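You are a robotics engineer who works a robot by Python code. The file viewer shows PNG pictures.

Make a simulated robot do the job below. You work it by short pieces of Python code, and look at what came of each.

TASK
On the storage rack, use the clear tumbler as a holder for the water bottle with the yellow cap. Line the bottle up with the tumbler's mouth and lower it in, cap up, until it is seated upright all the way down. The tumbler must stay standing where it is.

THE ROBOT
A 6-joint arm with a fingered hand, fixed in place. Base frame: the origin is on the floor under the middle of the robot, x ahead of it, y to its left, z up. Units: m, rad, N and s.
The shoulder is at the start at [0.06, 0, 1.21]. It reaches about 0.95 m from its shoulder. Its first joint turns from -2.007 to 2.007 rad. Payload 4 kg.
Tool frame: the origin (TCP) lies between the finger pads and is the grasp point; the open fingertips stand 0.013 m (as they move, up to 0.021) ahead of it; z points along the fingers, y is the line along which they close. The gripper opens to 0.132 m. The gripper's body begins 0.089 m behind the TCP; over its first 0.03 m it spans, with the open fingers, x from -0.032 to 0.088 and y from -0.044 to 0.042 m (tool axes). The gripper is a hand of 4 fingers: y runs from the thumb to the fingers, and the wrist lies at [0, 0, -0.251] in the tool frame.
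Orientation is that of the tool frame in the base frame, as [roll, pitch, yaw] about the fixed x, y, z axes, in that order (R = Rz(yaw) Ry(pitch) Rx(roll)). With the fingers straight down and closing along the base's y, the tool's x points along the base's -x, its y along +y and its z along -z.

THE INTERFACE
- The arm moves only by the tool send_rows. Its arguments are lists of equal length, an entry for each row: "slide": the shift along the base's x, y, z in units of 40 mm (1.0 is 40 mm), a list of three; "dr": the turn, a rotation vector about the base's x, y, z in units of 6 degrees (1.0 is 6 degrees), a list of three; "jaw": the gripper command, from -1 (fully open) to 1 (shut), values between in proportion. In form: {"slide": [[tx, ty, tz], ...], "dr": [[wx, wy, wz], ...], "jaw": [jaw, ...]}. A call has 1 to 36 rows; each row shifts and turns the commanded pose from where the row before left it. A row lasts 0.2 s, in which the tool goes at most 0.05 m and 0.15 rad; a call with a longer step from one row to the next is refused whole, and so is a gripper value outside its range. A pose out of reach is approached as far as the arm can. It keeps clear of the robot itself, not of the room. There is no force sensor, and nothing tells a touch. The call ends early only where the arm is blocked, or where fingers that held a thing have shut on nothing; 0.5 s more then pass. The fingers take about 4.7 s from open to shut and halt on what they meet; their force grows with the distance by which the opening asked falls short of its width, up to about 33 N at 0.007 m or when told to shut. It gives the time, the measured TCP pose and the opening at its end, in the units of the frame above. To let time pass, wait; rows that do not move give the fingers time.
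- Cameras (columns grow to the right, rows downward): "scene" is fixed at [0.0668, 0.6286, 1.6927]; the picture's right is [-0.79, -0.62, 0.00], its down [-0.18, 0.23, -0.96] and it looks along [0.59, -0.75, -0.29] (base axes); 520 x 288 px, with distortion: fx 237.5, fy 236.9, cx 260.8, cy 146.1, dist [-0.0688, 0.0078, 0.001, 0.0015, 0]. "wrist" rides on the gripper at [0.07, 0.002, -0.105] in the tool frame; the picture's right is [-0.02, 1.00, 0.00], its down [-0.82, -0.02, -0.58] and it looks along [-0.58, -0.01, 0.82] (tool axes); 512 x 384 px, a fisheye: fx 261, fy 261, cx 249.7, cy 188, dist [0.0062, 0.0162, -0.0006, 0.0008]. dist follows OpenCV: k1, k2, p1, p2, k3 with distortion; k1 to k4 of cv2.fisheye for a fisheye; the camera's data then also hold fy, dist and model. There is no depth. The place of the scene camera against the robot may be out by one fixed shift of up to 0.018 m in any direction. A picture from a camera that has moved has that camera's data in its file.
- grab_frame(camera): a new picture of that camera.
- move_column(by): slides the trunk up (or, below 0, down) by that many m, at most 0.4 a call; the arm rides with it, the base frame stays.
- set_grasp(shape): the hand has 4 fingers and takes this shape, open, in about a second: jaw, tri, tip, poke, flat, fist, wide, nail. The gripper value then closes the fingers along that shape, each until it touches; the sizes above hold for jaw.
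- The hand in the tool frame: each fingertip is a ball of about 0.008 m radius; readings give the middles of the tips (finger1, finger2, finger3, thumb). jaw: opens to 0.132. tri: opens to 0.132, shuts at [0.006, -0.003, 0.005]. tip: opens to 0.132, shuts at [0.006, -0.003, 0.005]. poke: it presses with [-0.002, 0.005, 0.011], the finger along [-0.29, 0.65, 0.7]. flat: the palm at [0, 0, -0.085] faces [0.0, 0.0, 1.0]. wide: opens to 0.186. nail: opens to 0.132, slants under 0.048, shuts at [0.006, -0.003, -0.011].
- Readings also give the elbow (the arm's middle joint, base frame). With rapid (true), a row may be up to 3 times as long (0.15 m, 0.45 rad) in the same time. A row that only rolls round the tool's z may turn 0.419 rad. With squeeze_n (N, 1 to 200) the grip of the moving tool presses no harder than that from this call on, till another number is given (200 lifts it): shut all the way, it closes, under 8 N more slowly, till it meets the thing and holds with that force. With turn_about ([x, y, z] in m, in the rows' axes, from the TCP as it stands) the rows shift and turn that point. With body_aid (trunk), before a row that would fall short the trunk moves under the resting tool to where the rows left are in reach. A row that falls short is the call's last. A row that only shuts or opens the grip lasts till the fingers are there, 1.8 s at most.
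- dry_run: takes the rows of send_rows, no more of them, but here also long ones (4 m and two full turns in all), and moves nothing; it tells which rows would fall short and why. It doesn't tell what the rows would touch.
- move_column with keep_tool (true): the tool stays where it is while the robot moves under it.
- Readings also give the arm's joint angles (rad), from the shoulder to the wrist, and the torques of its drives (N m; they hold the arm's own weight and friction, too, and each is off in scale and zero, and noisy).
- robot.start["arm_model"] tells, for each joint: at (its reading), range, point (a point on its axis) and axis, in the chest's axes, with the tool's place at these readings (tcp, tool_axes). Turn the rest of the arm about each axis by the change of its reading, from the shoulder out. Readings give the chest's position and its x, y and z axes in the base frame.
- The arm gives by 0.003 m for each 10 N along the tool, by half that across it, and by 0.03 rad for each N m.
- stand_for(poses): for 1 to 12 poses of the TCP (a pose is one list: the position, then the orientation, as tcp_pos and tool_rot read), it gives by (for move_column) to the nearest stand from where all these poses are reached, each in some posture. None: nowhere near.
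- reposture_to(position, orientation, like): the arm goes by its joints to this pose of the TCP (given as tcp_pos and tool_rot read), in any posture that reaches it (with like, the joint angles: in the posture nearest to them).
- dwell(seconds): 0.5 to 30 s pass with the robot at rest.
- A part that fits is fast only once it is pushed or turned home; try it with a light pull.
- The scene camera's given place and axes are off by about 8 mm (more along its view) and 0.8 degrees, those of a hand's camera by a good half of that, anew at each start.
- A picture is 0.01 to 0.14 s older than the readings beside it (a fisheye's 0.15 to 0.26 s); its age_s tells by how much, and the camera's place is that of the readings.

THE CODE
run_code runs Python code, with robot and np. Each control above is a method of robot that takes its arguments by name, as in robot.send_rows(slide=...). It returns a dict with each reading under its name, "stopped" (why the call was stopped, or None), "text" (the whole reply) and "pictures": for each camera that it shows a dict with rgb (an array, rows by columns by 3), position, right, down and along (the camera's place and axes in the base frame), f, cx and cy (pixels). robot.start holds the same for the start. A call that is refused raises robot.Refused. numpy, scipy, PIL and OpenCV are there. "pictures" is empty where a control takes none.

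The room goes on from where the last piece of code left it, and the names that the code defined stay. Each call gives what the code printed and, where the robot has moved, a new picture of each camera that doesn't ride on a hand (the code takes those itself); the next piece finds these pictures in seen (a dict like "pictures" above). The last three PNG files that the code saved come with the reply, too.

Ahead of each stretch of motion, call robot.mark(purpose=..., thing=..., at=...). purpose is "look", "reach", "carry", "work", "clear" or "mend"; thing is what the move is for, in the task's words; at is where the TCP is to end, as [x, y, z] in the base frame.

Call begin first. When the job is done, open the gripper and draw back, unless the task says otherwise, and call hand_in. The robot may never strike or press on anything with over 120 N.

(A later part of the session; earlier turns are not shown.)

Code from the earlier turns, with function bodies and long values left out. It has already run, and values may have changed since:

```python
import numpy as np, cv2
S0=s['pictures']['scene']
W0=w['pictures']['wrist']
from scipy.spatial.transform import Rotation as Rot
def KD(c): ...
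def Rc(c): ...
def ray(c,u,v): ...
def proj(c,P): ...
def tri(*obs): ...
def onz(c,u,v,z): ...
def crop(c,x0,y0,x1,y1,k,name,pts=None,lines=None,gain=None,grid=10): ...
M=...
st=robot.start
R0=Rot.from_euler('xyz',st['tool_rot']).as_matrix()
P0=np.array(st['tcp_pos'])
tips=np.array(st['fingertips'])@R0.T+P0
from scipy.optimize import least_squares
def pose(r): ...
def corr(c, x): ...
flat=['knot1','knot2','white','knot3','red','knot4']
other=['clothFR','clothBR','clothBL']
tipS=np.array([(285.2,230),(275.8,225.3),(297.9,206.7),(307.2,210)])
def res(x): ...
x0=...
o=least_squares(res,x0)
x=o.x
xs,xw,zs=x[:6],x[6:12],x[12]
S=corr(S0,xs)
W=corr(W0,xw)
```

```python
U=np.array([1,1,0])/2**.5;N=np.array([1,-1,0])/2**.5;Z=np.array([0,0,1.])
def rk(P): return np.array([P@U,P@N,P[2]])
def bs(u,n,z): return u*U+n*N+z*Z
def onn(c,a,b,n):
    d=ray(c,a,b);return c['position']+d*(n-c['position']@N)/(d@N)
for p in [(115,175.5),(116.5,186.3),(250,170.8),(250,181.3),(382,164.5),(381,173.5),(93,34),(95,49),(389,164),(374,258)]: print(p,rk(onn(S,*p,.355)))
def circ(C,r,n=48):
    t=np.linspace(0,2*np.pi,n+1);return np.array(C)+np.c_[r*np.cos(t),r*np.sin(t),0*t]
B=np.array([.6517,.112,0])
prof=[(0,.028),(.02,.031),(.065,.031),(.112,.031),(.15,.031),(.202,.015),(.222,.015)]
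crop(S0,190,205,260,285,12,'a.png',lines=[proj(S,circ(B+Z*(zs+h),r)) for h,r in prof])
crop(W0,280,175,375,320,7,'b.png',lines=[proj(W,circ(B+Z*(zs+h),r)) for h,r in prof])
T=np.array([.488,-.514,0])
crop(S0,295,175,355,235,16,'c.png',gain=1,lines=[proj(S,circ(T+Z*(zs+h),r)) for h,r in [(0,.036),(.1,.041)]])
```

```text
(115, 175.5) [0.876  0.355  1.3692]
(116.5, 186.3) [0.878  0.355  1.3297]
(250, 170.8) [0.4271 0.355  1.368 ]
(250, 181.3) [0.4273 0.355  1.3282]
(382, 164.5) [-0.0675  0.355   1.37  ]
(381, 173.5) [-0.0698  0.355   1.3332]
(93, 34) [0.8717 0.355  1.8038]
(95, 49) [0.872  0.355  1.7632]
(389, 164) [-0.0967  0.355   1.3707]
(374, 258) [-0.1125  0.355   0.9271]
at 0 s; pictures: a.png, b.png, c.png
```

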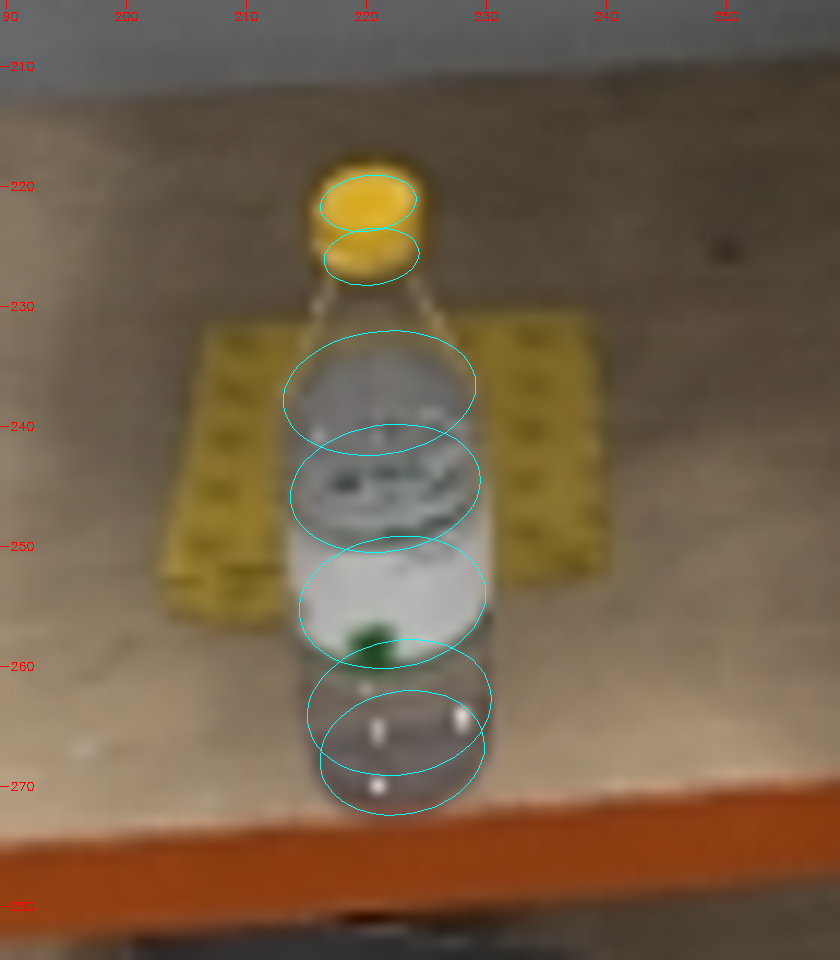

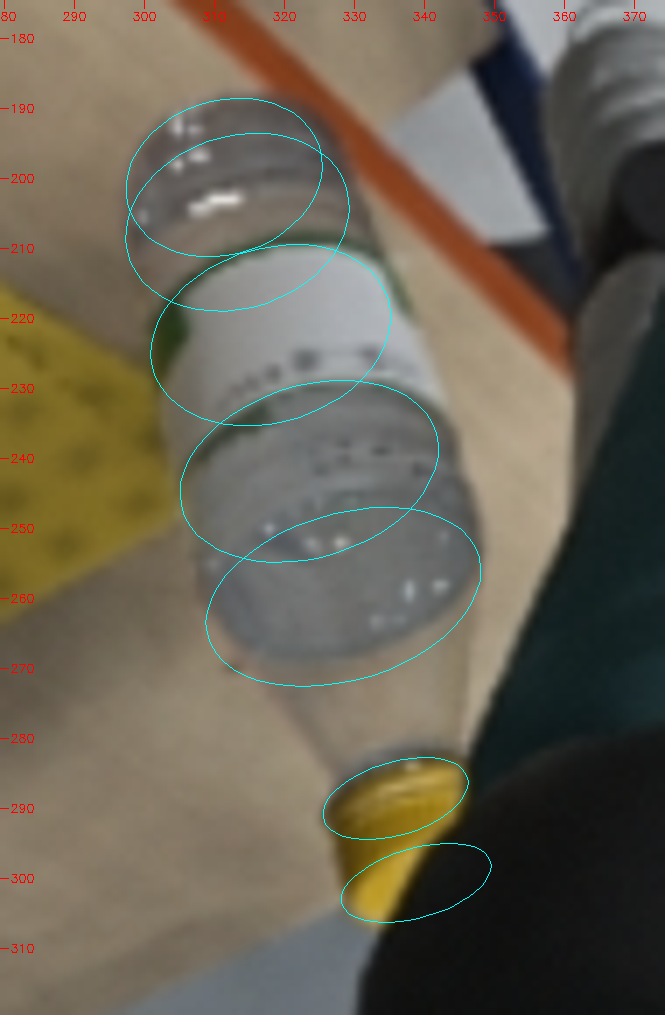

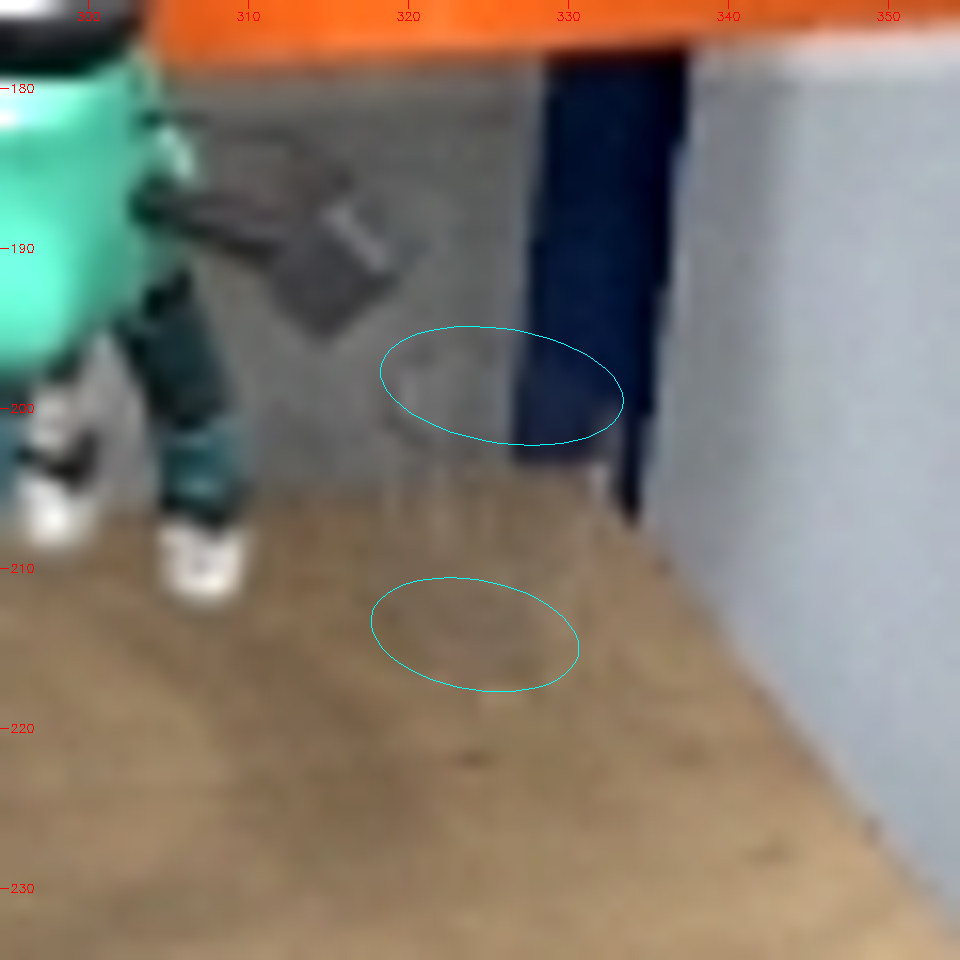

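```python
AM=robot.start['arm_model']
def fk(q,zc):
    pts=np.array(AM['point'],float);ax=np.array(AM['axis'],float);tcp=np.array(AM['tcp']);R=np.array(AM['tool_axes']).T
    for i in range(7):
        if i==2: continue
        r=Rot.from_rotvec(ax[i]/np.linalg.norm(ax[i])*(q[i]-AM['at'][i])).as_matrix();p=pts[i].copy()
        pts[i+1:]=(pts[i+1:]-p)@r.T+p;ax[i+1:]=ax[i+1:]@r.T;tcp=r@(tcp-p)+p;R=r@R
    return tcp+Z*zc,R,pts+Z*zc
def ik(P,R,zc,q0):
    def f(q):
        p,r,_=fk(q,zc);return np.r_[p-P,.3*Rot.from_matrix(r@R.T).as_rotvec(),1e-4*(q-q0)]
    return least_squares(f,q0).x
def Ryaw(deg):
    a=np.radians(deg);z=np.array([np.cos(a),np.sin(a),0]);return np.array([Z,np.cross(z,Z),z]).T
def ease(n,a=.25):
    t=(np.arange(n)+.5)/n;v=np.minimum(1,np.minimum(t,1-t)/a);v=np.sin(v*np.pi/2);return np.r_[0,np.cumsum(v)/v.sum()]
def line(Pa,Ra,Pb,Rb,n,ctrl=None):
    rv=Rot.from_matrix(Rb@Ra.T).as_rotvec();out=[]
    for s in ease(n):
        C=[np.array(c,float) for c in [Pa]+(ctrl or [])+[Pb]]
        while len(C)>1: C=[a*(1-s)+b*s for a,b in zip(C[:-1],C[1:])]
        out.append((C[0],Rot.from_rotvec(rv*s).as_matrix()@Ra))
    return out
def rows(path,jaw):
    sl=[((b[0]-a[0])/.04).tolist() for a,b in zip(path[:-1],path[1:])]
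    dr=[(Rot.from_matrix(b[1]@a[1].T).as_rotvec()/np.radians(6)).tolist() for a,b in zip(path[:-1],path[1:])]
    return dict(slide=sl,dr=dr,jaw=[float(j) for j in np.broadcast_to(jaw,len(sl))])
camP=R0.T@(W0['position']-P0);camR=R0.T@Rc(W0)
def camat(P,R):
    c=dict(W0);c['position']=P+R@camP;c['right'],c['down'],c['along']=(R@camR).T;return c
B=np.array([.651,.113,0])
Rg=Ryaw(-42);Ppre=B+Z*(zs+.128)-.10*Rg[:,2]
path=line(P0,R0,Ppre,Rg,24,ctrl=[(P0+Ppre)/2-.025*N])
q=np.array(st['joint angles'])
for P,R in path[::2]:
    q=ik(P,R,1.21,q);pts=fk(q,1.21)[2];tp=np.array(st['fingertips'])@R.T+P
    print(q.round(2),'elb',rk(pts[3]).round(2),'wr',rk(pts[5]).round(2),'tipdist',np.linalg.norm((tp-B)[:,:2],axis=1).min().round(3))
print(proj(camat(Ppre,Rg),[T+Z*zs,T+Z*(zs+.095),B+Z*zs,B+Z*(zs+.222)]))
for zc in (.9,.87,.84):
  for P,R in [(Ppre,Rg),(B+Z*1.055,Rg),((B+T)/2+Z*1.17,Ryaw(-53)),(T+Z*1.17,Ryaw(-65)),(T+Z*1.06,Ryaw(-65))]:
    q=ik(P,R,zc,q);pts=fk(q,zc)[2];print(zc,q.round(2),'elb',rk(pts[3]).round(2),rk(pts[4]).round(2),'wr',rk(pts[5]).round(2))
print(robot.dry_run(**rows(path,-1))['text'])
```

```text
[ 0.01  0.09  0.    2.03  0.    1.02 -1.58] elb [0.09 0.09 1.59] wr [0.29 0.29 1.47] tipdist 0.229
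[-0.04  0.11  0.    2.01 -0.05  1.03 -1.55] elb [0.1  0.1  1.59] wr [0.3  0.28 1.47] tipdist 0.228
[-0.17  0.19  0.    1.97 -0.19  1.07 -1.48] elb [0.13 0.11 1.59] wr [0.35 0.26 1.45] tipdist 0.226
[-0.31  0.3   0.    1.91 -0.36  1.14 -1.43] elb [0.18 0.11 1.57] wr [0.41 0.23 1.42] tipdist 0.22
[-0.44  0.42  0.    1.85 -0.51  1.22 -1.41] elb [0.22 0.11 1.55] wr [0.46 0.19 1.38] tipdist 0.179
[-0.55  0.55  0.    1.8  -0.65  1.31 -1.43] elb [0.27 0.1  1.52] wr [0.51 0.15 1.34] tipdist 0.139
[-0.64  0.67  0.    1.75 -0.78  1.38 -1.47] elb [0.31 0.08 1.49] wr [0.54 0.12 1.29] tipdist 0.103
[-0.71  0.79  0.    1.72 -0.92  1.44 -1.53] elb [0.34 0.07 1.46] wr [0.55 0.08 1.24] tipdist 0.077
[-0.76  0.9   0.    1.7  -1.07  1.49 -1.6 ] elb [0.37 0.05 1.42] wr [0.56 0.06 1.19] tipdist 0.069
[-0.8   0.99  0.    1.7  -1.24  1.52 -1.68] elb [0.39 0.04 1.39] wr [0.55 0.04 1.14] tipdist 0.077
[-0.81  1.07  0.    1.72 -1.41  1.54 -1.75] elb [0.4  0.03 1.36] wr [0.54 0.03 1.1 ] tipdist 0.096
[-0.81  1.12  0.    1.75 -1.54  1.56 -1.8 ] elb [0.41 0.03 1.35] wr [0.53 0.03 1.07] tipdist 0.114
[-0.81  1.13  0.    1.76 -1.6   1.56 -1.82] elb [0.41 0.03 1.34] wr [0.52 0.03 1.06] tipdist 0.12
[[469.9083 134.2481]
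 [480.2494 100.3834]
 [251.8093 226.9893]
 [245.233   -7.3366]]
0.9 [-0.81  0.51  0.    1.74 -1.59  1.55 -2.45] elb [0.27 0.04 1.22] [0.36 0.03 1.19] wr [0.52 0.03 1.06]
0.9 [-0.61  0.55  0.    1.7  -1.72  1.39 -2.45] elb [0.27 0.08 1.21] [0.37 0.1  1.18] wr [0.53 0.13 1.06]
0.9 [-0.    0.11  0.    1.98 -1.92  1.02 -2.53] elb [0.1  0.1  1.28] [0.17 0.17 1.27] wr [0.3  0.3  1.17]
0.9 [ 0.73  0.28  0.    1.73 -2.35  0.59 -2.27] elb [0.05 0.19 1.26] [0.06 0.29 1.26] wr [0.07 0.47 1.17]
0.9 [ 0.73  0.41  0.    1.93 -2.59  0.85 -1.96] elb [0.05 0.23 1.24] [0.06 0.33 1.2 ] wr [0.07 0.47 1.06]
0.87 [-0.81  0.48  0.    1.7  -1.59  1.55 -2.54] elb [0.25 0.04 1.2 ] [0.35 0.03 1.18] wr [0.52 0.03 1.06]
0.87 [-0.61  0.51  0.    1.66 -1.7   1.38 -2.54] elb [0.26 0.08 1.19] [0.36 0.1  1.17] wr [0.53 0.13 1.06]
0.87 [-0.    0.08  0.    1.9  -1.86  0.99 -2.64] elb [0.09 0.09 1.26] [0.16 0.16 1.25] wr [0.3  0.3  1.17]
0.87 [ 0.73  0.26  0.    1.66 -2.24  0.53 -2.4 ] elb [0.05 0.18 1.24] [0.06 0.28 1.24] wr [0.07 0.47 1.17]
0.87 [ 0.73  0.37  0.    1.89 -2.54  0.78 -2.02] elb [0.05 0.22 1.22] [0.06 0.31 1.19] wr [0.07 0.47 1.06]
0.84 [-0.81  0.44  0.    1.65 -1.58  1.55 -2.62] elb [0.24 0.04 1.18] [0.34 0.03 1.16] wr [0.52 0.03 1.06]
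0.84 [-0.61  0.48  0.    1.6  -1.68  1.37 -2.62] elb [0.25 0.08 1.17] [0.35 0.1  1.15] wr [0.53 0.13 1.06]
0.84 [-0.    0.06  0.    1.82 -1.8   0.96 -2.76] elb [0.09 0.09 1.23] [0.16 0.16 1.23] wr [0.3  0.3  1.17]
0.84 [ 0.73  0.24  0.    1.58 -2.1   0.48 -2.56] elb [0.05 0.17 1.21] [0.06 0.28 1.22] wr [0.07 0.47 1.17]
0.84 [ 0.73  0.33  0.    1.84 -2.48  0.71 -2.1 ] elb [0.05 0.2  1.2 ] [0.06 0.3  1.17] wr [0.07 0.47 1.06]
every row is in reach
fingertips at the last pose, as now bent (base frame): [[0.532, 0.122, 1.078], [0.532, 0.122, 1.042], [0.63, 0.232, 1.042], [0.63, 0.232, 1.078]]
at 0 s; pictures: scene
```

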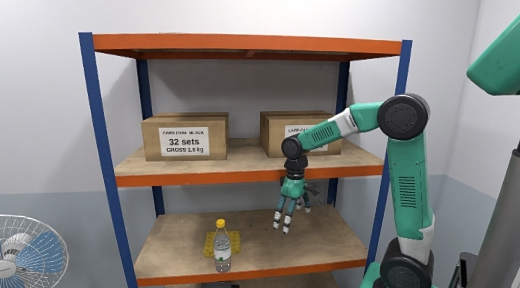

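```python
Rg=Ryaw(-44);Ppre=B+Z*(zs+.128)-.10*Rg[:,2]
path=line(P0,R0,Ppre,Rg,24,ctrl=[(P0+Ppre)/2-.07*N])
md=min(np.linalg.norm((np.array(st['fingertips'])@R.T+P-B)[:,:2],axis=1).min() for P,R in path);print(md)
assert md>.08
cmd=[P0,R0]
def go(path,jaw,**k):
    global cmd,last
    last=robot.send_rows(**rows(path,jaw),**k);cmd=list(path[-1]);print(last['text'])
    P,R=pose(last);print('err',P-cmd[0],np.degrees(Rot.from_matrix(R@cmd[1].T).as_rotvec()));return last
def snap():
    w=robot.grab_frame(camera='wrist');c=w['pictures']['wrist'];c['pose']=pose(w) if 'tcp_pos' in w else pose(last);return c
robot.mark(purpose='reach',thing='water bottle with the yellow cap',at=(B+Z*(zs+.128)).tolist())
go(path,-1)
W1=snap();r1=last
crop(W1,0,0,512,384,3,'a.png',grid=50)
crop(W1,425,75,505,160,12,'b.png',gain=1)
```

```text
0.0857550602928416
clock: 5.3
tcp_pos: [0.5797, 0.1843, 1.0597]
tool_rot: [0.131, -1.564, 2.239]
gripper_width: 0.1316
shape: jaw
fingertips: [[0.0182, 0.0746, 0.0053], [-0.0179, 0.0741, 0.0048], [-0.0181, -0.0738, 0.0056], [0.0176, -0.0734, 0.0048]]
joint angles: [-0.813, 1.152, 0.0, 1.698, -1.56, 1.581, -1.864]
joint torques: [0.97, -22.27, -0.34, -2.82, -0.39, 0.89, 0.04]
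elbow: [0.3169, 0.2706, 1.3343]
joints allow a turn about the tool's z of: [4.712, -1.047]
trunk travel left (down, up): [-0.917, 0.073]
chest position: [0.0001, 0.0001, 1.2102]
chest axes: [[1.0, 0.0, -0.0001], [0.0, 1.0, -0.0001], [0.0001, 0.0001, 1.0]]
err [0.0006 0.0018 0.0001] [-0.3052 -0.2418 -0.209 ]
at 5 s; pictures: scene, a.png, b.png
```

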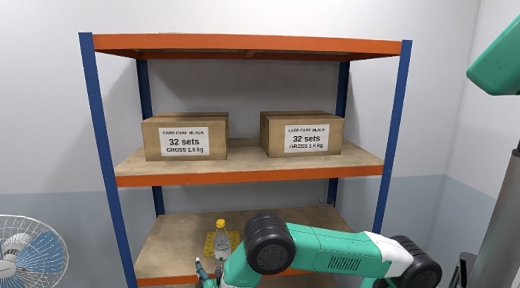

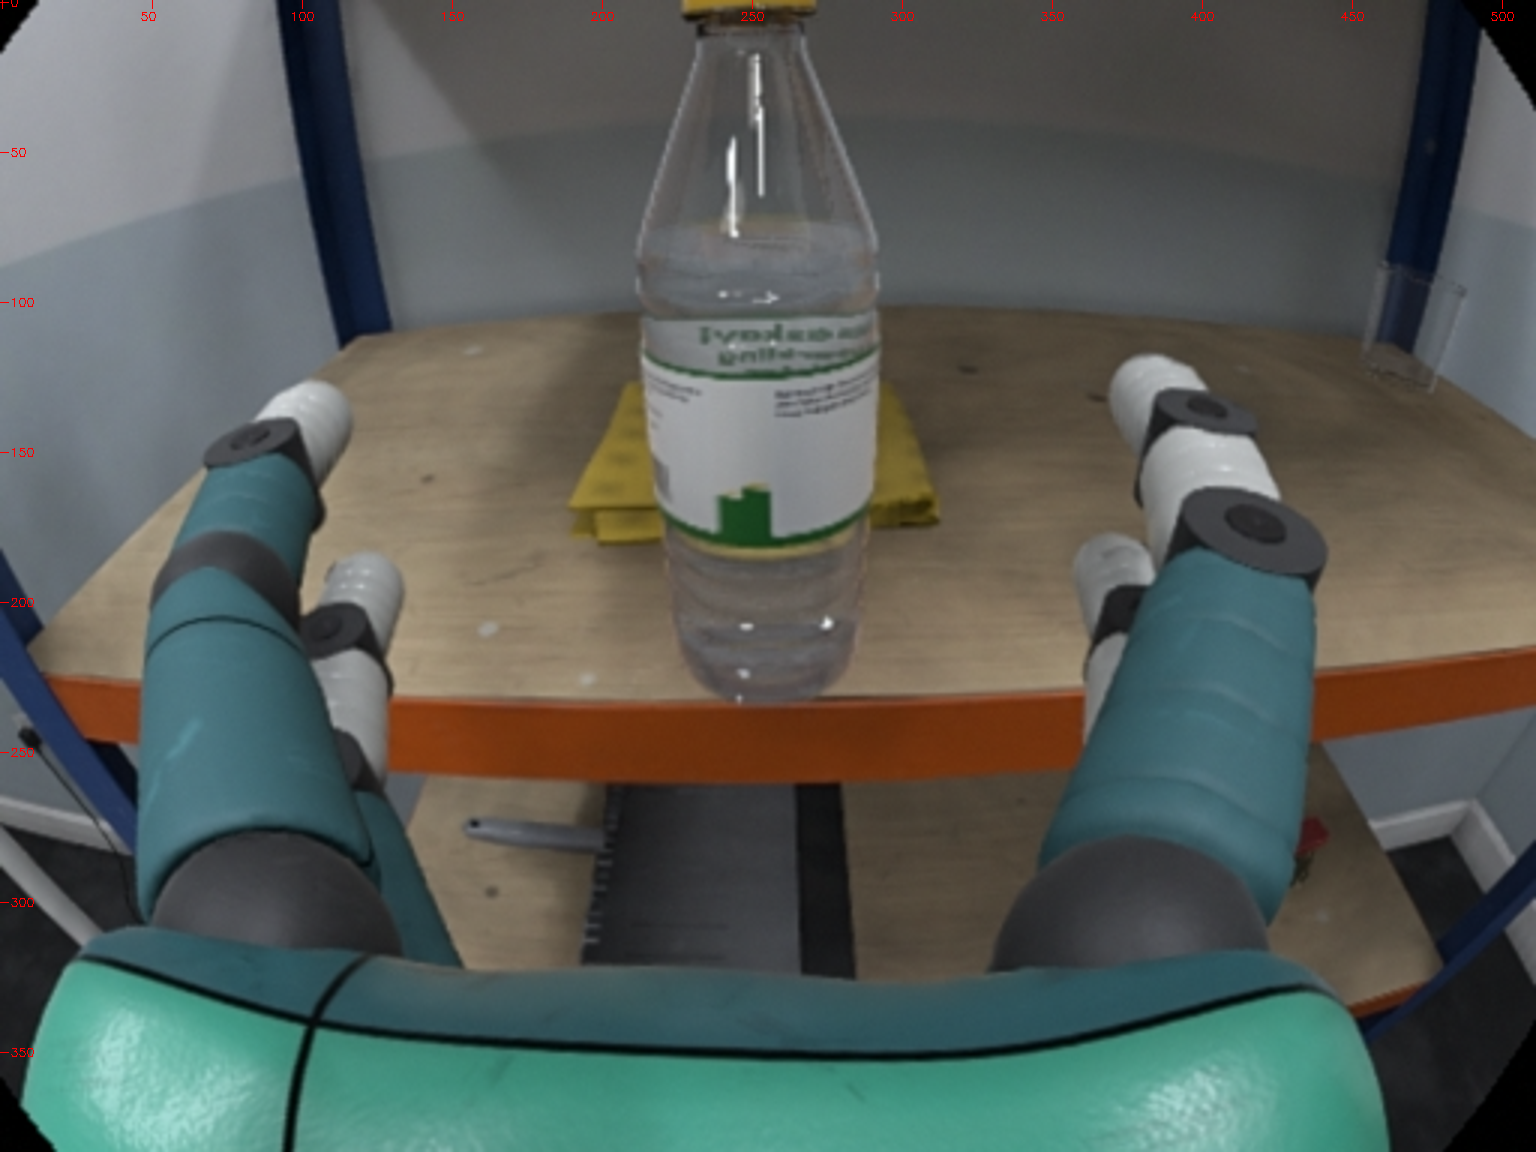

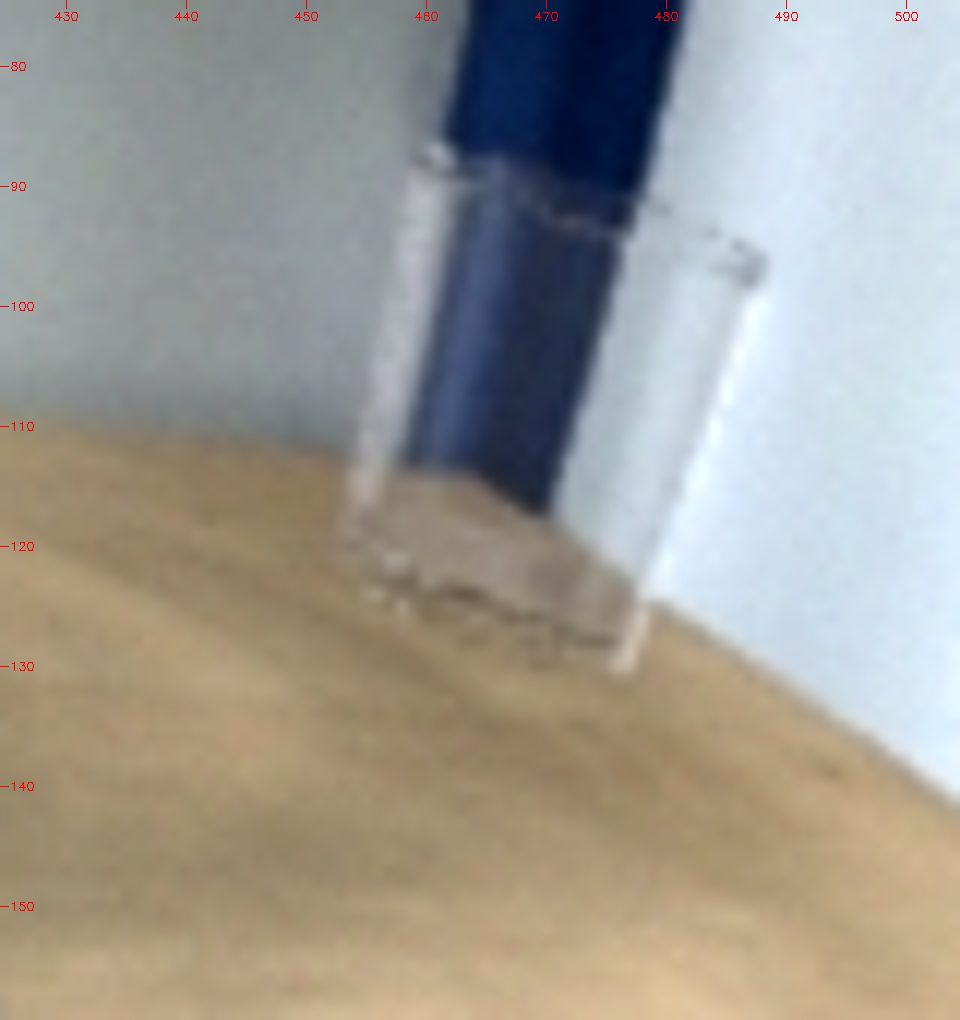

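```python
S1=seen['scene']
def blob(c,u,v,sign=-1,w=5):
    g=c['rgb'].astype(float).mean(2) if sign<0 else c['rgb'][...,2].astype(float)
    x0,y0=int(round(u)),int(round(v));Y,X=np.mgrid[y0-w:y0+w+1,x0-w:x0+w+1];I=g[Y,X]
    def f(p):
        dx,dy=X-p[0],Y-p[1];return (p[2]*np.exp(-((p[3]*dx)**2+(p[4]*dy+p[5]*dx)**2))+p[6]+p[7]*dx+p[8]*dy-I).ravel()
    p=least_squares(f,[u,v,sign*20,.5,.5,0,I.mean(),0,0]).x
    return p[:2] if np.hypot(p[0]-u,p[1]-v)<1.8 else np.array([u,v])
cams={'S':S0,'W0':W0,'W1':W1}
obs={k:{'S':M[k][0],'W0':M[k][1]} for k in flat}
for k,p in dict(knot1=(322.3,123),knot2=(365,132),white=(157,116.3),red=(142,159.2),knot3=(493.5,138.7)).items(): obs[k]['W1']=p
obs['white2']={'S':(179,259.8),'W1':(162.3,209.3)};obs['white3']={'S':(196.4,266.8),'W1':(195.5,226)}
for k in obs:
    for c in obs[k]:
        obs[k][c]=blob(cams[c],*obs[k][c],sign=1 if 'white' in k else -1,w=4 if c=='S' else 5)
    print(k,obs[k])
def BA(obs,cams,verbose=True):
    ks=list(obs);ws=[c for c in cams if c!='S'];nw=len(ws)
    def CC(x):
        d={'S':corr(cams['S'],x[:6])}
        for i,c in enumerate(ws): d[c]=corr(cams[c],x[6:12]+x[13+6*i:19+6*i])
        return d
    def res(x):
        C=CC(x);z=x[12];r=[x[:3]/.01,x[3:6]/.009,x[6:9]/.003,x[9:12]/.005,(x[13:13+6*nw].reshape(-1,6)/np.array([.0004]*3+[.0012]*3)).ravel()]
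        for i,k in enumerate(ks):
            P=np.r_[x[13+6*nw+2*i:15+6*nw+2*i],z]
            for c,p in obs[k].items(): r.append((proj(C[c],P)[0]-p)/.3)
        r.append((proj(C['S'],tips)-tipS).ravel()/.7)
        return np.concatenate(r)
    x0=np.r_[np.zeros(12),.93,np.zeros(6*nw),np.concatenate([onz(cams[list(obs[k])[0]],*list(obs[k].values())[0],.93)[:2] for k in ks])]
    o=least_squares(res,x0,x_scale=.01);x=o.x;C=CC(x)
    pts={k:np.r_[x[13+6*nw+2*i:15+6*nw+2*i],x[12]] for i,k in enumerate(ks)}
    if verbose:
        print(o.cost,x[:13]);print(np.sqrt(np.diag(np.linalg.inv(o.jac.T@o.jac)))[:13])
        for k in ks: print(k,pts[k],{c:(proj(C[c],pts[k])[0]-p).round(1).tolist() for c,p in obs[k].items()})
    return x,C,pts
x,C,pts=BA(obs,cams);xs,xw,zs=x[:6],x[6:12],x[12]
print('base',tri((C['W1'],465,125.5),(C['W0'],15.5,145.3),(C['S'],324.5,214)))
T=onz(C['W0'],15.5,145.3,zs);T[2]=0;print(T)
tp=[(0,.037),(.008,.034),(.12,.041)]
crop(W1,425,75,505,160,12,'b.png',gain=1,lines=[proj(C['W1'],circ(T+Z*(zs+h),r)) for h,r in tp])
crop(W0,0,110,70,200,12,'c.png',gain=1,lines=[proj(C['W0'],circ(T+Z*(zs+h),r)) for h,r in tp])
crop(W1,180,0,330,245,5,'a.png')
```

```text
knot1 {'S': array([250.0582, 225.4156]), 'W0': array([176.0151, 237.4029]), 'W1': array([322.1911, 122.7149])}
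knot2 {'S': array([265.7284, 229.4607]), 'W0': array([156.6914, 208.4846]), 'W1': array([365, 132])}
white {'S': array([181.5691, 220.9146]), 'W0': array([265.3921, 307.0096]), 'W1': array([157.0504, 116.2355])}
knot3 {'S': array([323.8972, 222.0793]), 'W0': array([ 30.8589, 127.4868]), 'W1': array([493.5, 138.7])}
red {'S': array([183.4264, 247.4758]), 'W0': array([312.8952, 269.8083]), 'W1': array([142.2767, 159.212 ])}
knot4 {'S': array([338.2551, 221.7684]), 'W0': array([  8.4245, 104.7202])}
white2 {'S': array([179.1552, 260.015 ]), 'W1': array([162.1754, 209.179 ])}
white3 {'S': array([196.5335, 266.7913]), 'W1': array([195.2819, 225.7899])}
1843.6963716710566 [ 0.0514  0.0279  0.0551 -0.0007 -0.0229  0.0125  0.0073 -0.0136  0.0289
 -0.0433 -0.0325  0.0296  0.9202]
[0.003  0.0031 0.0052 0.0029 0.003  0.003  0.0016 0.0011 0.0025 0.0024
 0.0021 0.0029 0.0033]
knot1 [ 0.7671 -0.1857  0.9202] {'S': [-2.6, -0.9], 'W0': [1.0, 1.3], 'W1': [2.4, -0.4]}
knot2 [ 0.6818 -0.2061  0.9202] {'S': [-2.7, -0.5], 'W0': [0.7, 2.5], 'W1': [3.0, 0.3]}
white [1.0953 0.0061 0.9202] {'S': [-3.3, -2.5], 'W0': [1.0, -1.7], 'W1': [1.8, -0.3]}
knot3 [ 0.4519 -0.429   0.9202] {'S': [2.2, 2.1], 'W0': [-0.7, -3.1], 'W1': [-5.2, -0.6]}
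red [0.909  0.1254 0.9202] {'S': [-5.1, -2.5], 'W0': [-1.3, 0.3], 'W1': [1.8, 3.0]}
knot4 [ 0.4012 -0.4715  0.9202] {'S': [0.8, 1.9], 'W0': [-0.2, 0.7]}
white2 [0.7809 0.1609 0.9202] {'S': [9.2, 2.9], 'W1': [-3.1, -1.5]}
white3 [0.7211 0.1459 0.9202] {'S': [3.7, 1.0], 'W1': [-1.1, -0.4]}
base (array([ 0.5099, -0.5507,  0.8901]), [0.004046599270945326, 0.00963467211812558, 0.0056870520195829504])
[ 0.4882 -0.5053  0.    ]
at 5 s; pictures: b.png, c.png, a.png
```

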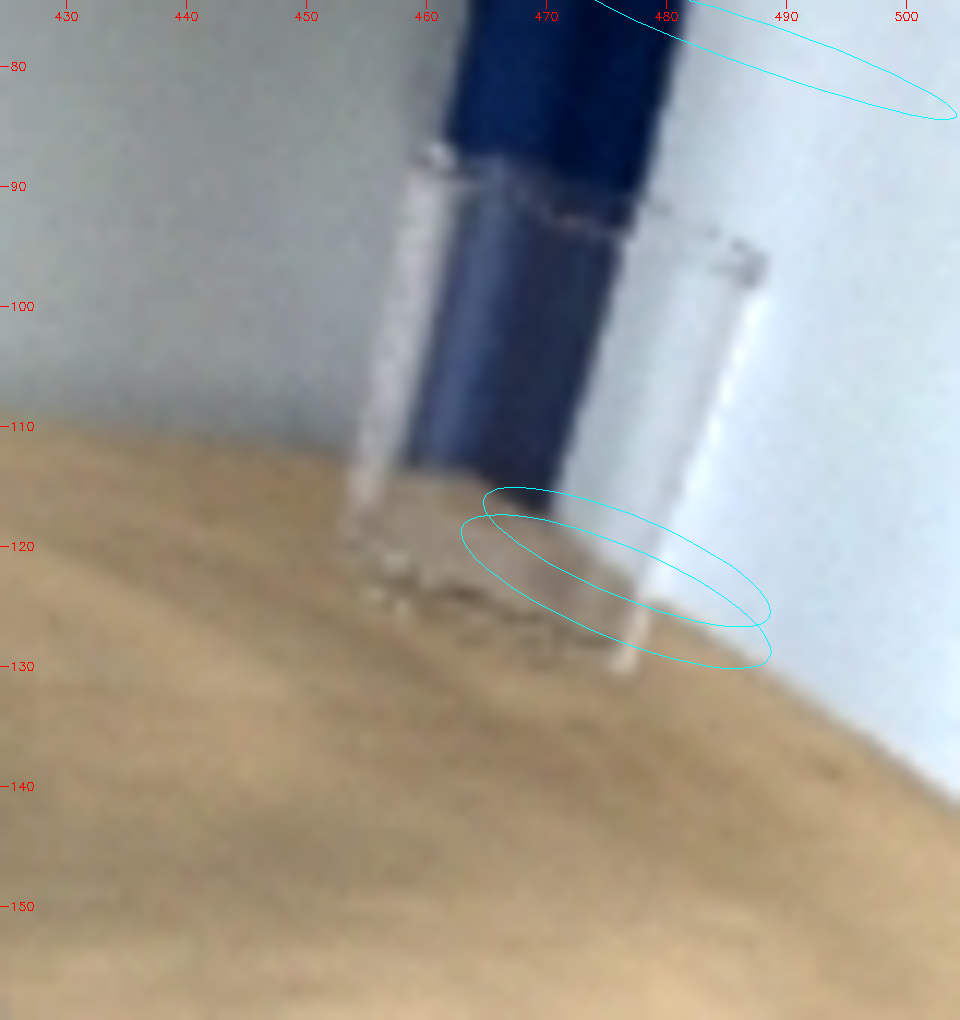

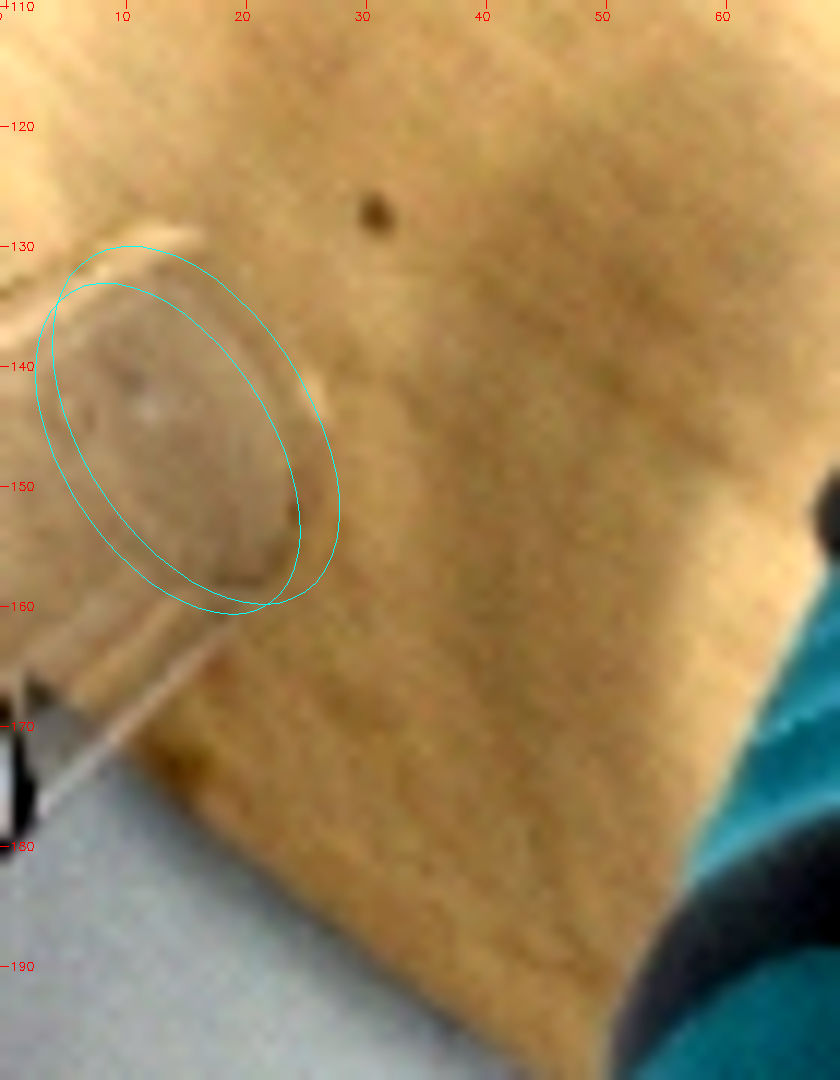

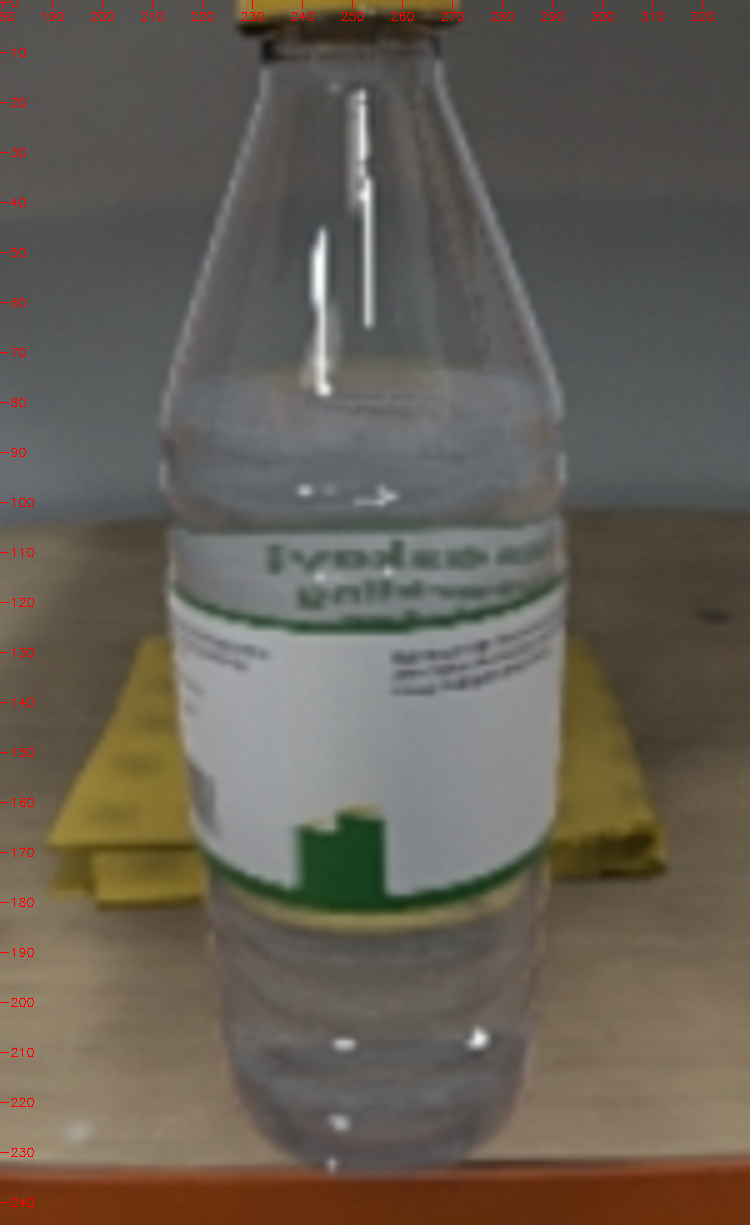

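```python
for k in obs: print(k,proj(W1,onz(S,*obs[k]['S'],.9316)),obs[k].get('W1'))
obs['white3']['W1']=obs['white2']['W1'];del obs['white2']
obs['knot4']['W1']=obs['knot3'].pop('W1');obs['knot4']['S']=np.array([337.4,221.7])
x,C,pts=BA(obs,cams);xs,xw,zs=x[:6],x[6:12],x[12]
print('base',tri((C['W1'],465,125.5),(C['W0'],15.5,145.3),(C['S'],324.5,214)))
T=onz(C['W0'],15.5,144.6,zs);T[2]=0;print(T)
tp=[(0,.037),(.008,.034),(.095,.041)]
crop(W1,425,75,505,160,12,'b.png',gain=1,lines=[proj(C['W1'],circ(T+Z*(zs+h),r)) for h,r in tp])
crop(W0,0,110,70,200,12,'c.png',gain=1,lines=[proj(C['W0'],circ(T+Z*(zs+h),r)) for h,r in tp])
prof=[(0,.026),(.02,.033),(.065,.033),(.112,.033),(.14,.033),(.202,.016),(.222,.016)]
crop(W1,180,0,330,245,5,'a.png',lines=[proj(C['W1'],circ(B+Z*(zs+h),r)) for h,r in prof])
```

```text
knot1 [[321.1167 131.1961]] [322.1911 122.7149]
knot2 [[363.5738 141.0767]] [365 132]
white [[156.095  122.5682]] [157.0504 116.2355]
knot3 [[471.4075 143.5996]] [493.5 138.7]
red [[141.265  167.9201]] [142.2767 159.212 ]
knot4 [[492.4181 146.9387]] None
white2 [[119.6684 196.6219]] [162.1754 209.179 ]
white3 [[162.1809 219.3159]] [195.2819 225.7899]
8.923461282715103 [ 0.0076  0.0116  0.0077  0.0054  0.007   0.002   0.0023  0.004  -0.0001
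 -0.0049 -0.0036  0.0109  0.9428]
[0.0034 0.0035 0.0055 0.0031 0.0032 0.003  0.0016 0.0011 0.0025 0.0025
 0.0021 0.0027 0.0032]
knot1 [ 0.7435 -0.1715  0.9428] {'S': [0.1, 0.0], 'W0': [0.0, 0.1], 'W1': [0.0, 0.0]}
knot2 [ 0.6603 -0.1941  0.9428] {'S': [0.1, -0.1], 'W0': [-0.0, -0.0], 'W1': [-0.1, 0.1]}
white [1.0547 0.0251 0.9428] {'S': [0.0, -0.0], 'W0': [0.1, 0.0], 'W1': [0.0, -0.1]}
knot3 [ 0.4552 -0.4297  0.9428] {'S': [-0.1, -0.1], 'W0': [0.0, -0.1]}
red [0.8727 0.142  0.9428] {'S': [0.0, -0.2], 'W0': [0.0, -0.1], 'W1': [-0.0, -0.1]}
knot4 [ 0.3982 -0.4736  0.9428] {'S': [-0.1, 0.1], 'W0': [-0.1, 0.1], 'W1': [-0.0, 0.2]}
white3 [0.7328 0.1788 0.9428] {'S': [-0.0, 0.1], 'W1': [0.0, -0.0]}
base (array([ 0.483 , -0.5002,  0.9431]), [0.0030861986223949885, 0.003420298733351896, 0.001652545092972796])
[ 0.485  -0.4997  0.    ]
at 5 s; pictures: b.png, c.png, a.png
```

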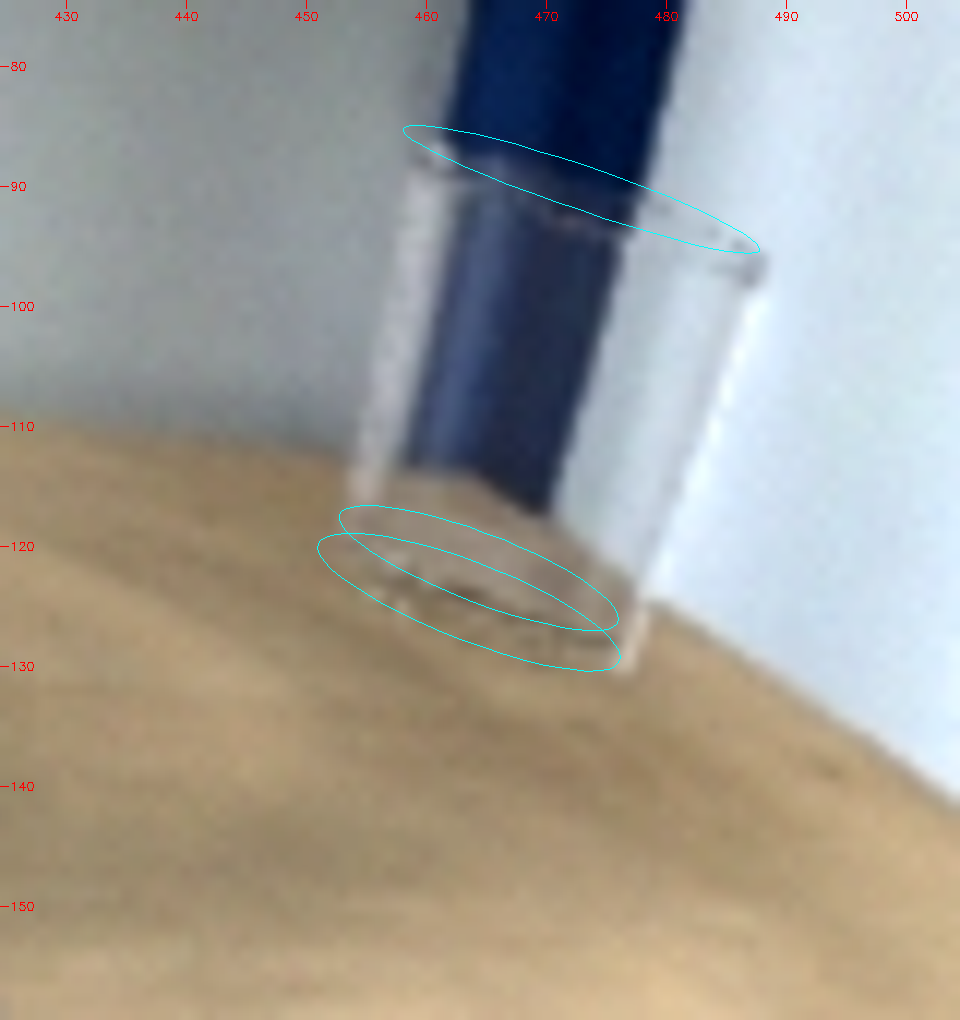

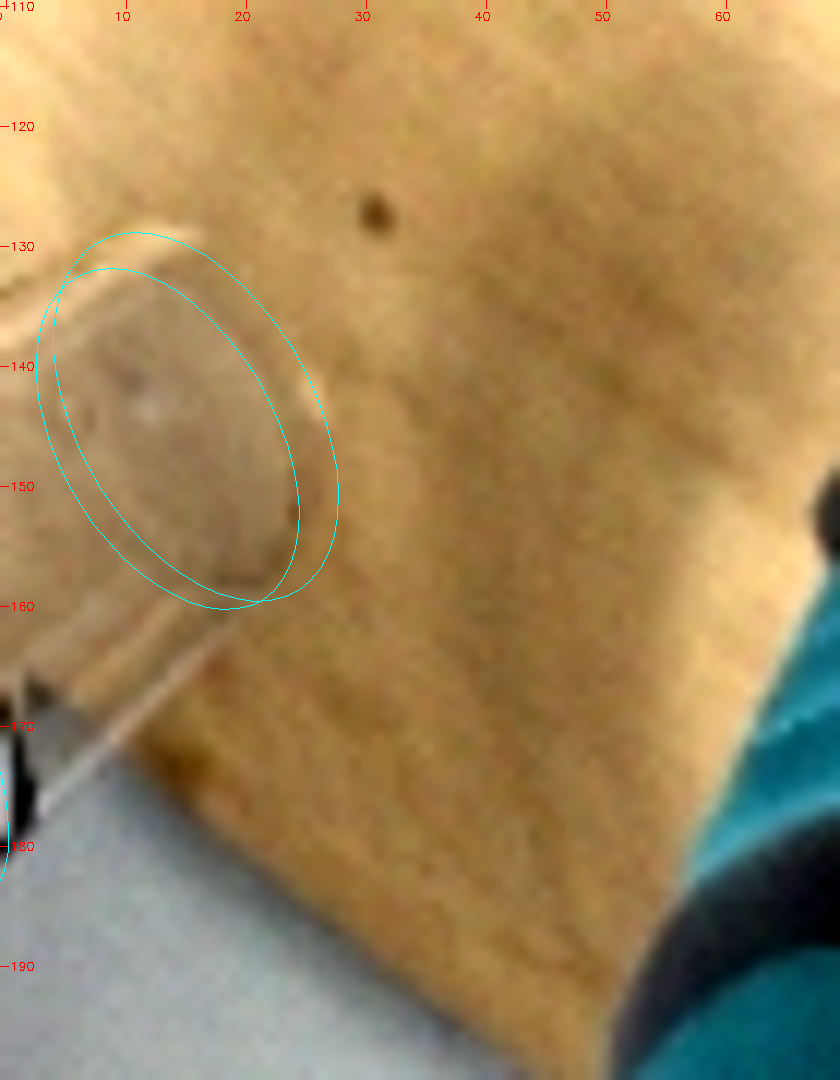

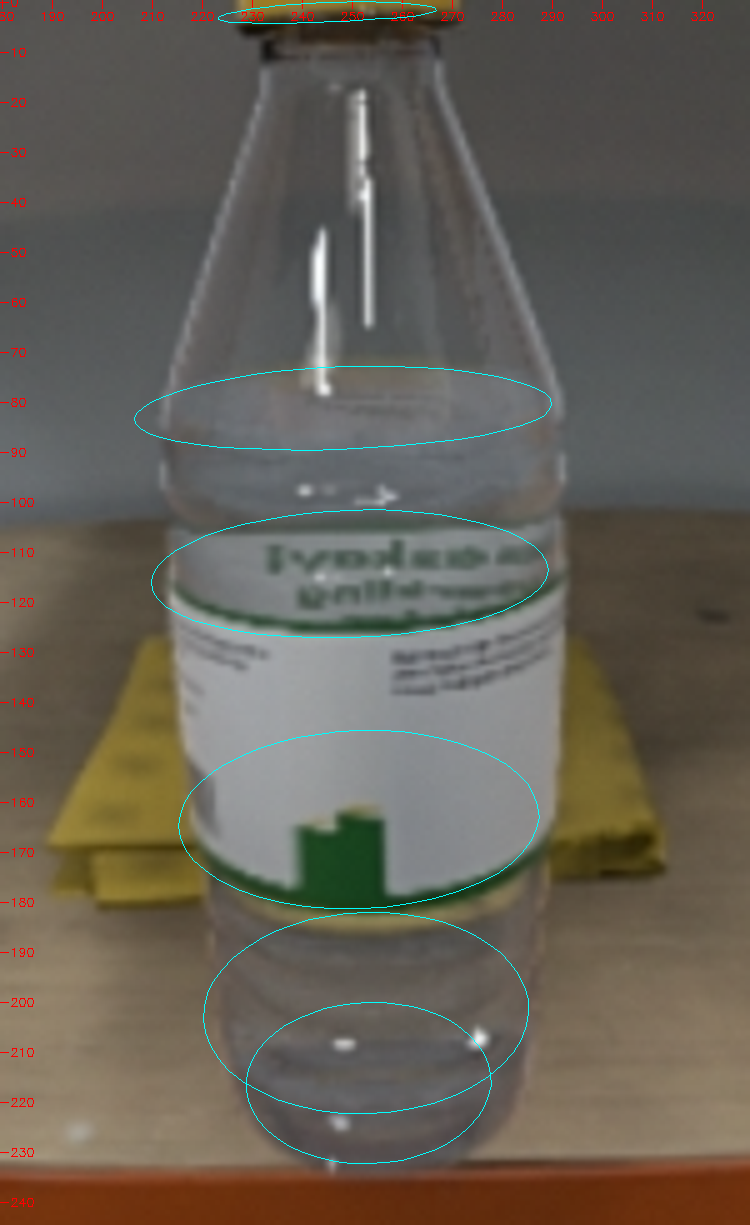

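```python
def axd(c,u,v,A):
    d=ray(c,u,v);h=d[:2]/np.linalg.norm(d[:2]);w=A[:2]-c['position'][:2];t=w@h/np.linalg.norm(d[:2])
    return abs(h[0]*w[1]-h[1]*w[0]),c['position'][2]+t*d[2]
E=[('W1',213.3,118),('W1',215.3,140),('W1',218.3,165),('W1',292.7,116),('W1',291.9,140),('W1',290,165),('W0',302.3,232),('W0',304.5,240),('W0',338,219.5),('W0',343,233),('S',213.4,252),('S',230.5,252)]
o=least_squares(lambda p:[(axd(C[c],u,v,p)[0]-p[2])*(.3 if c=='S' else 1) for c,u,v in E],[.65,.11,.032]);print(o.x,o.fun)
B=np.r_[o.x[:2],0];rb=o.x[2]
for u,v in [(211.7,84),(292.5,82),(213,74),(290,72),(211.7,96),(221,190),(288.7,190),(224,210),(286.5,210),(226,2),(272,2)]:
    r,z=axd(C['W1'],u,v,B);print(u,v,round(r,4),round(z-zs,4))
print('cap',tri((C['S'],220.1,221.2),(C['W0'],339,300)))
for p in [(116.5,186.3),(250,181.3),(381,173.5)]: print(rk(onn(C['S'],*p,onz(C['W1'],200,232.3,zs)@N)))
prof=[(0,.026),(.02,rb),(.065,rb),(.112,rb),(.14,rb),(.202,.016),(.218,.016)]
crop(W1,180,0,330,245,5,'a.png',lines=[proj(C['W1'],circ(B+Z*(zs+h),r)) for h,r in prof])
crop(W0,280,175,375,320,7,'b.png',lines=[proj(C['W0'],circ(B+Z*(zs+h),r)) for h,r in prof])
P1,R1=pose(r1);t1=np.array(r1['fingertips'])@R1.T+P1
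def ball(c,P,r):
    d=P-c['position'];d/=np.linalg.norm(d);a=np.cross(d,Z);a/=np.linalg.norm(a);b=np.cross(d,a);t=np.linspace(0,6.284,30)[:,None];return proj(c,P+r*(a*np.cos(t)+b*np.sin(t)))
crop(W1,50,100,450,260,4,'c.png',lines=[ball(C['W1'],p,.008) for p in t1],grid=20)
```

```text
[0.6482 0.1117 0.0325] [ 0.0003  0.0006  0.0004  0.0006  0.0007  0.0001 -0.0002 -0.001  -0.0007
 -0.0008  0.0002  0.0001]
211.7 84 0.0315 0.1393
292.5 82 0.0321 0.1389
213 74 0.0298 0.1472
290 72 0.0301 0.1469
211.7 96 0.0324 0.1295
221 190 0.0331 0.0382
288.7 190 0.0327 0.0358
224 210 0.0326 0.013
286.5 210 0.0319 0.0105
226 2 0.0166 0.2026
272 2 0.0169 0.2014
cap (array([0.6494, 0.11  , 1.1589]), [0.0001340879586711678, 0.0001340879586710706])
[0.8692 0.3548 1.3337]
[0.4246 0.3548 1.3285]
[-0.0693  0.3548  1.3292]
at 5 s; pictures: a.png, b.png, c.png
```

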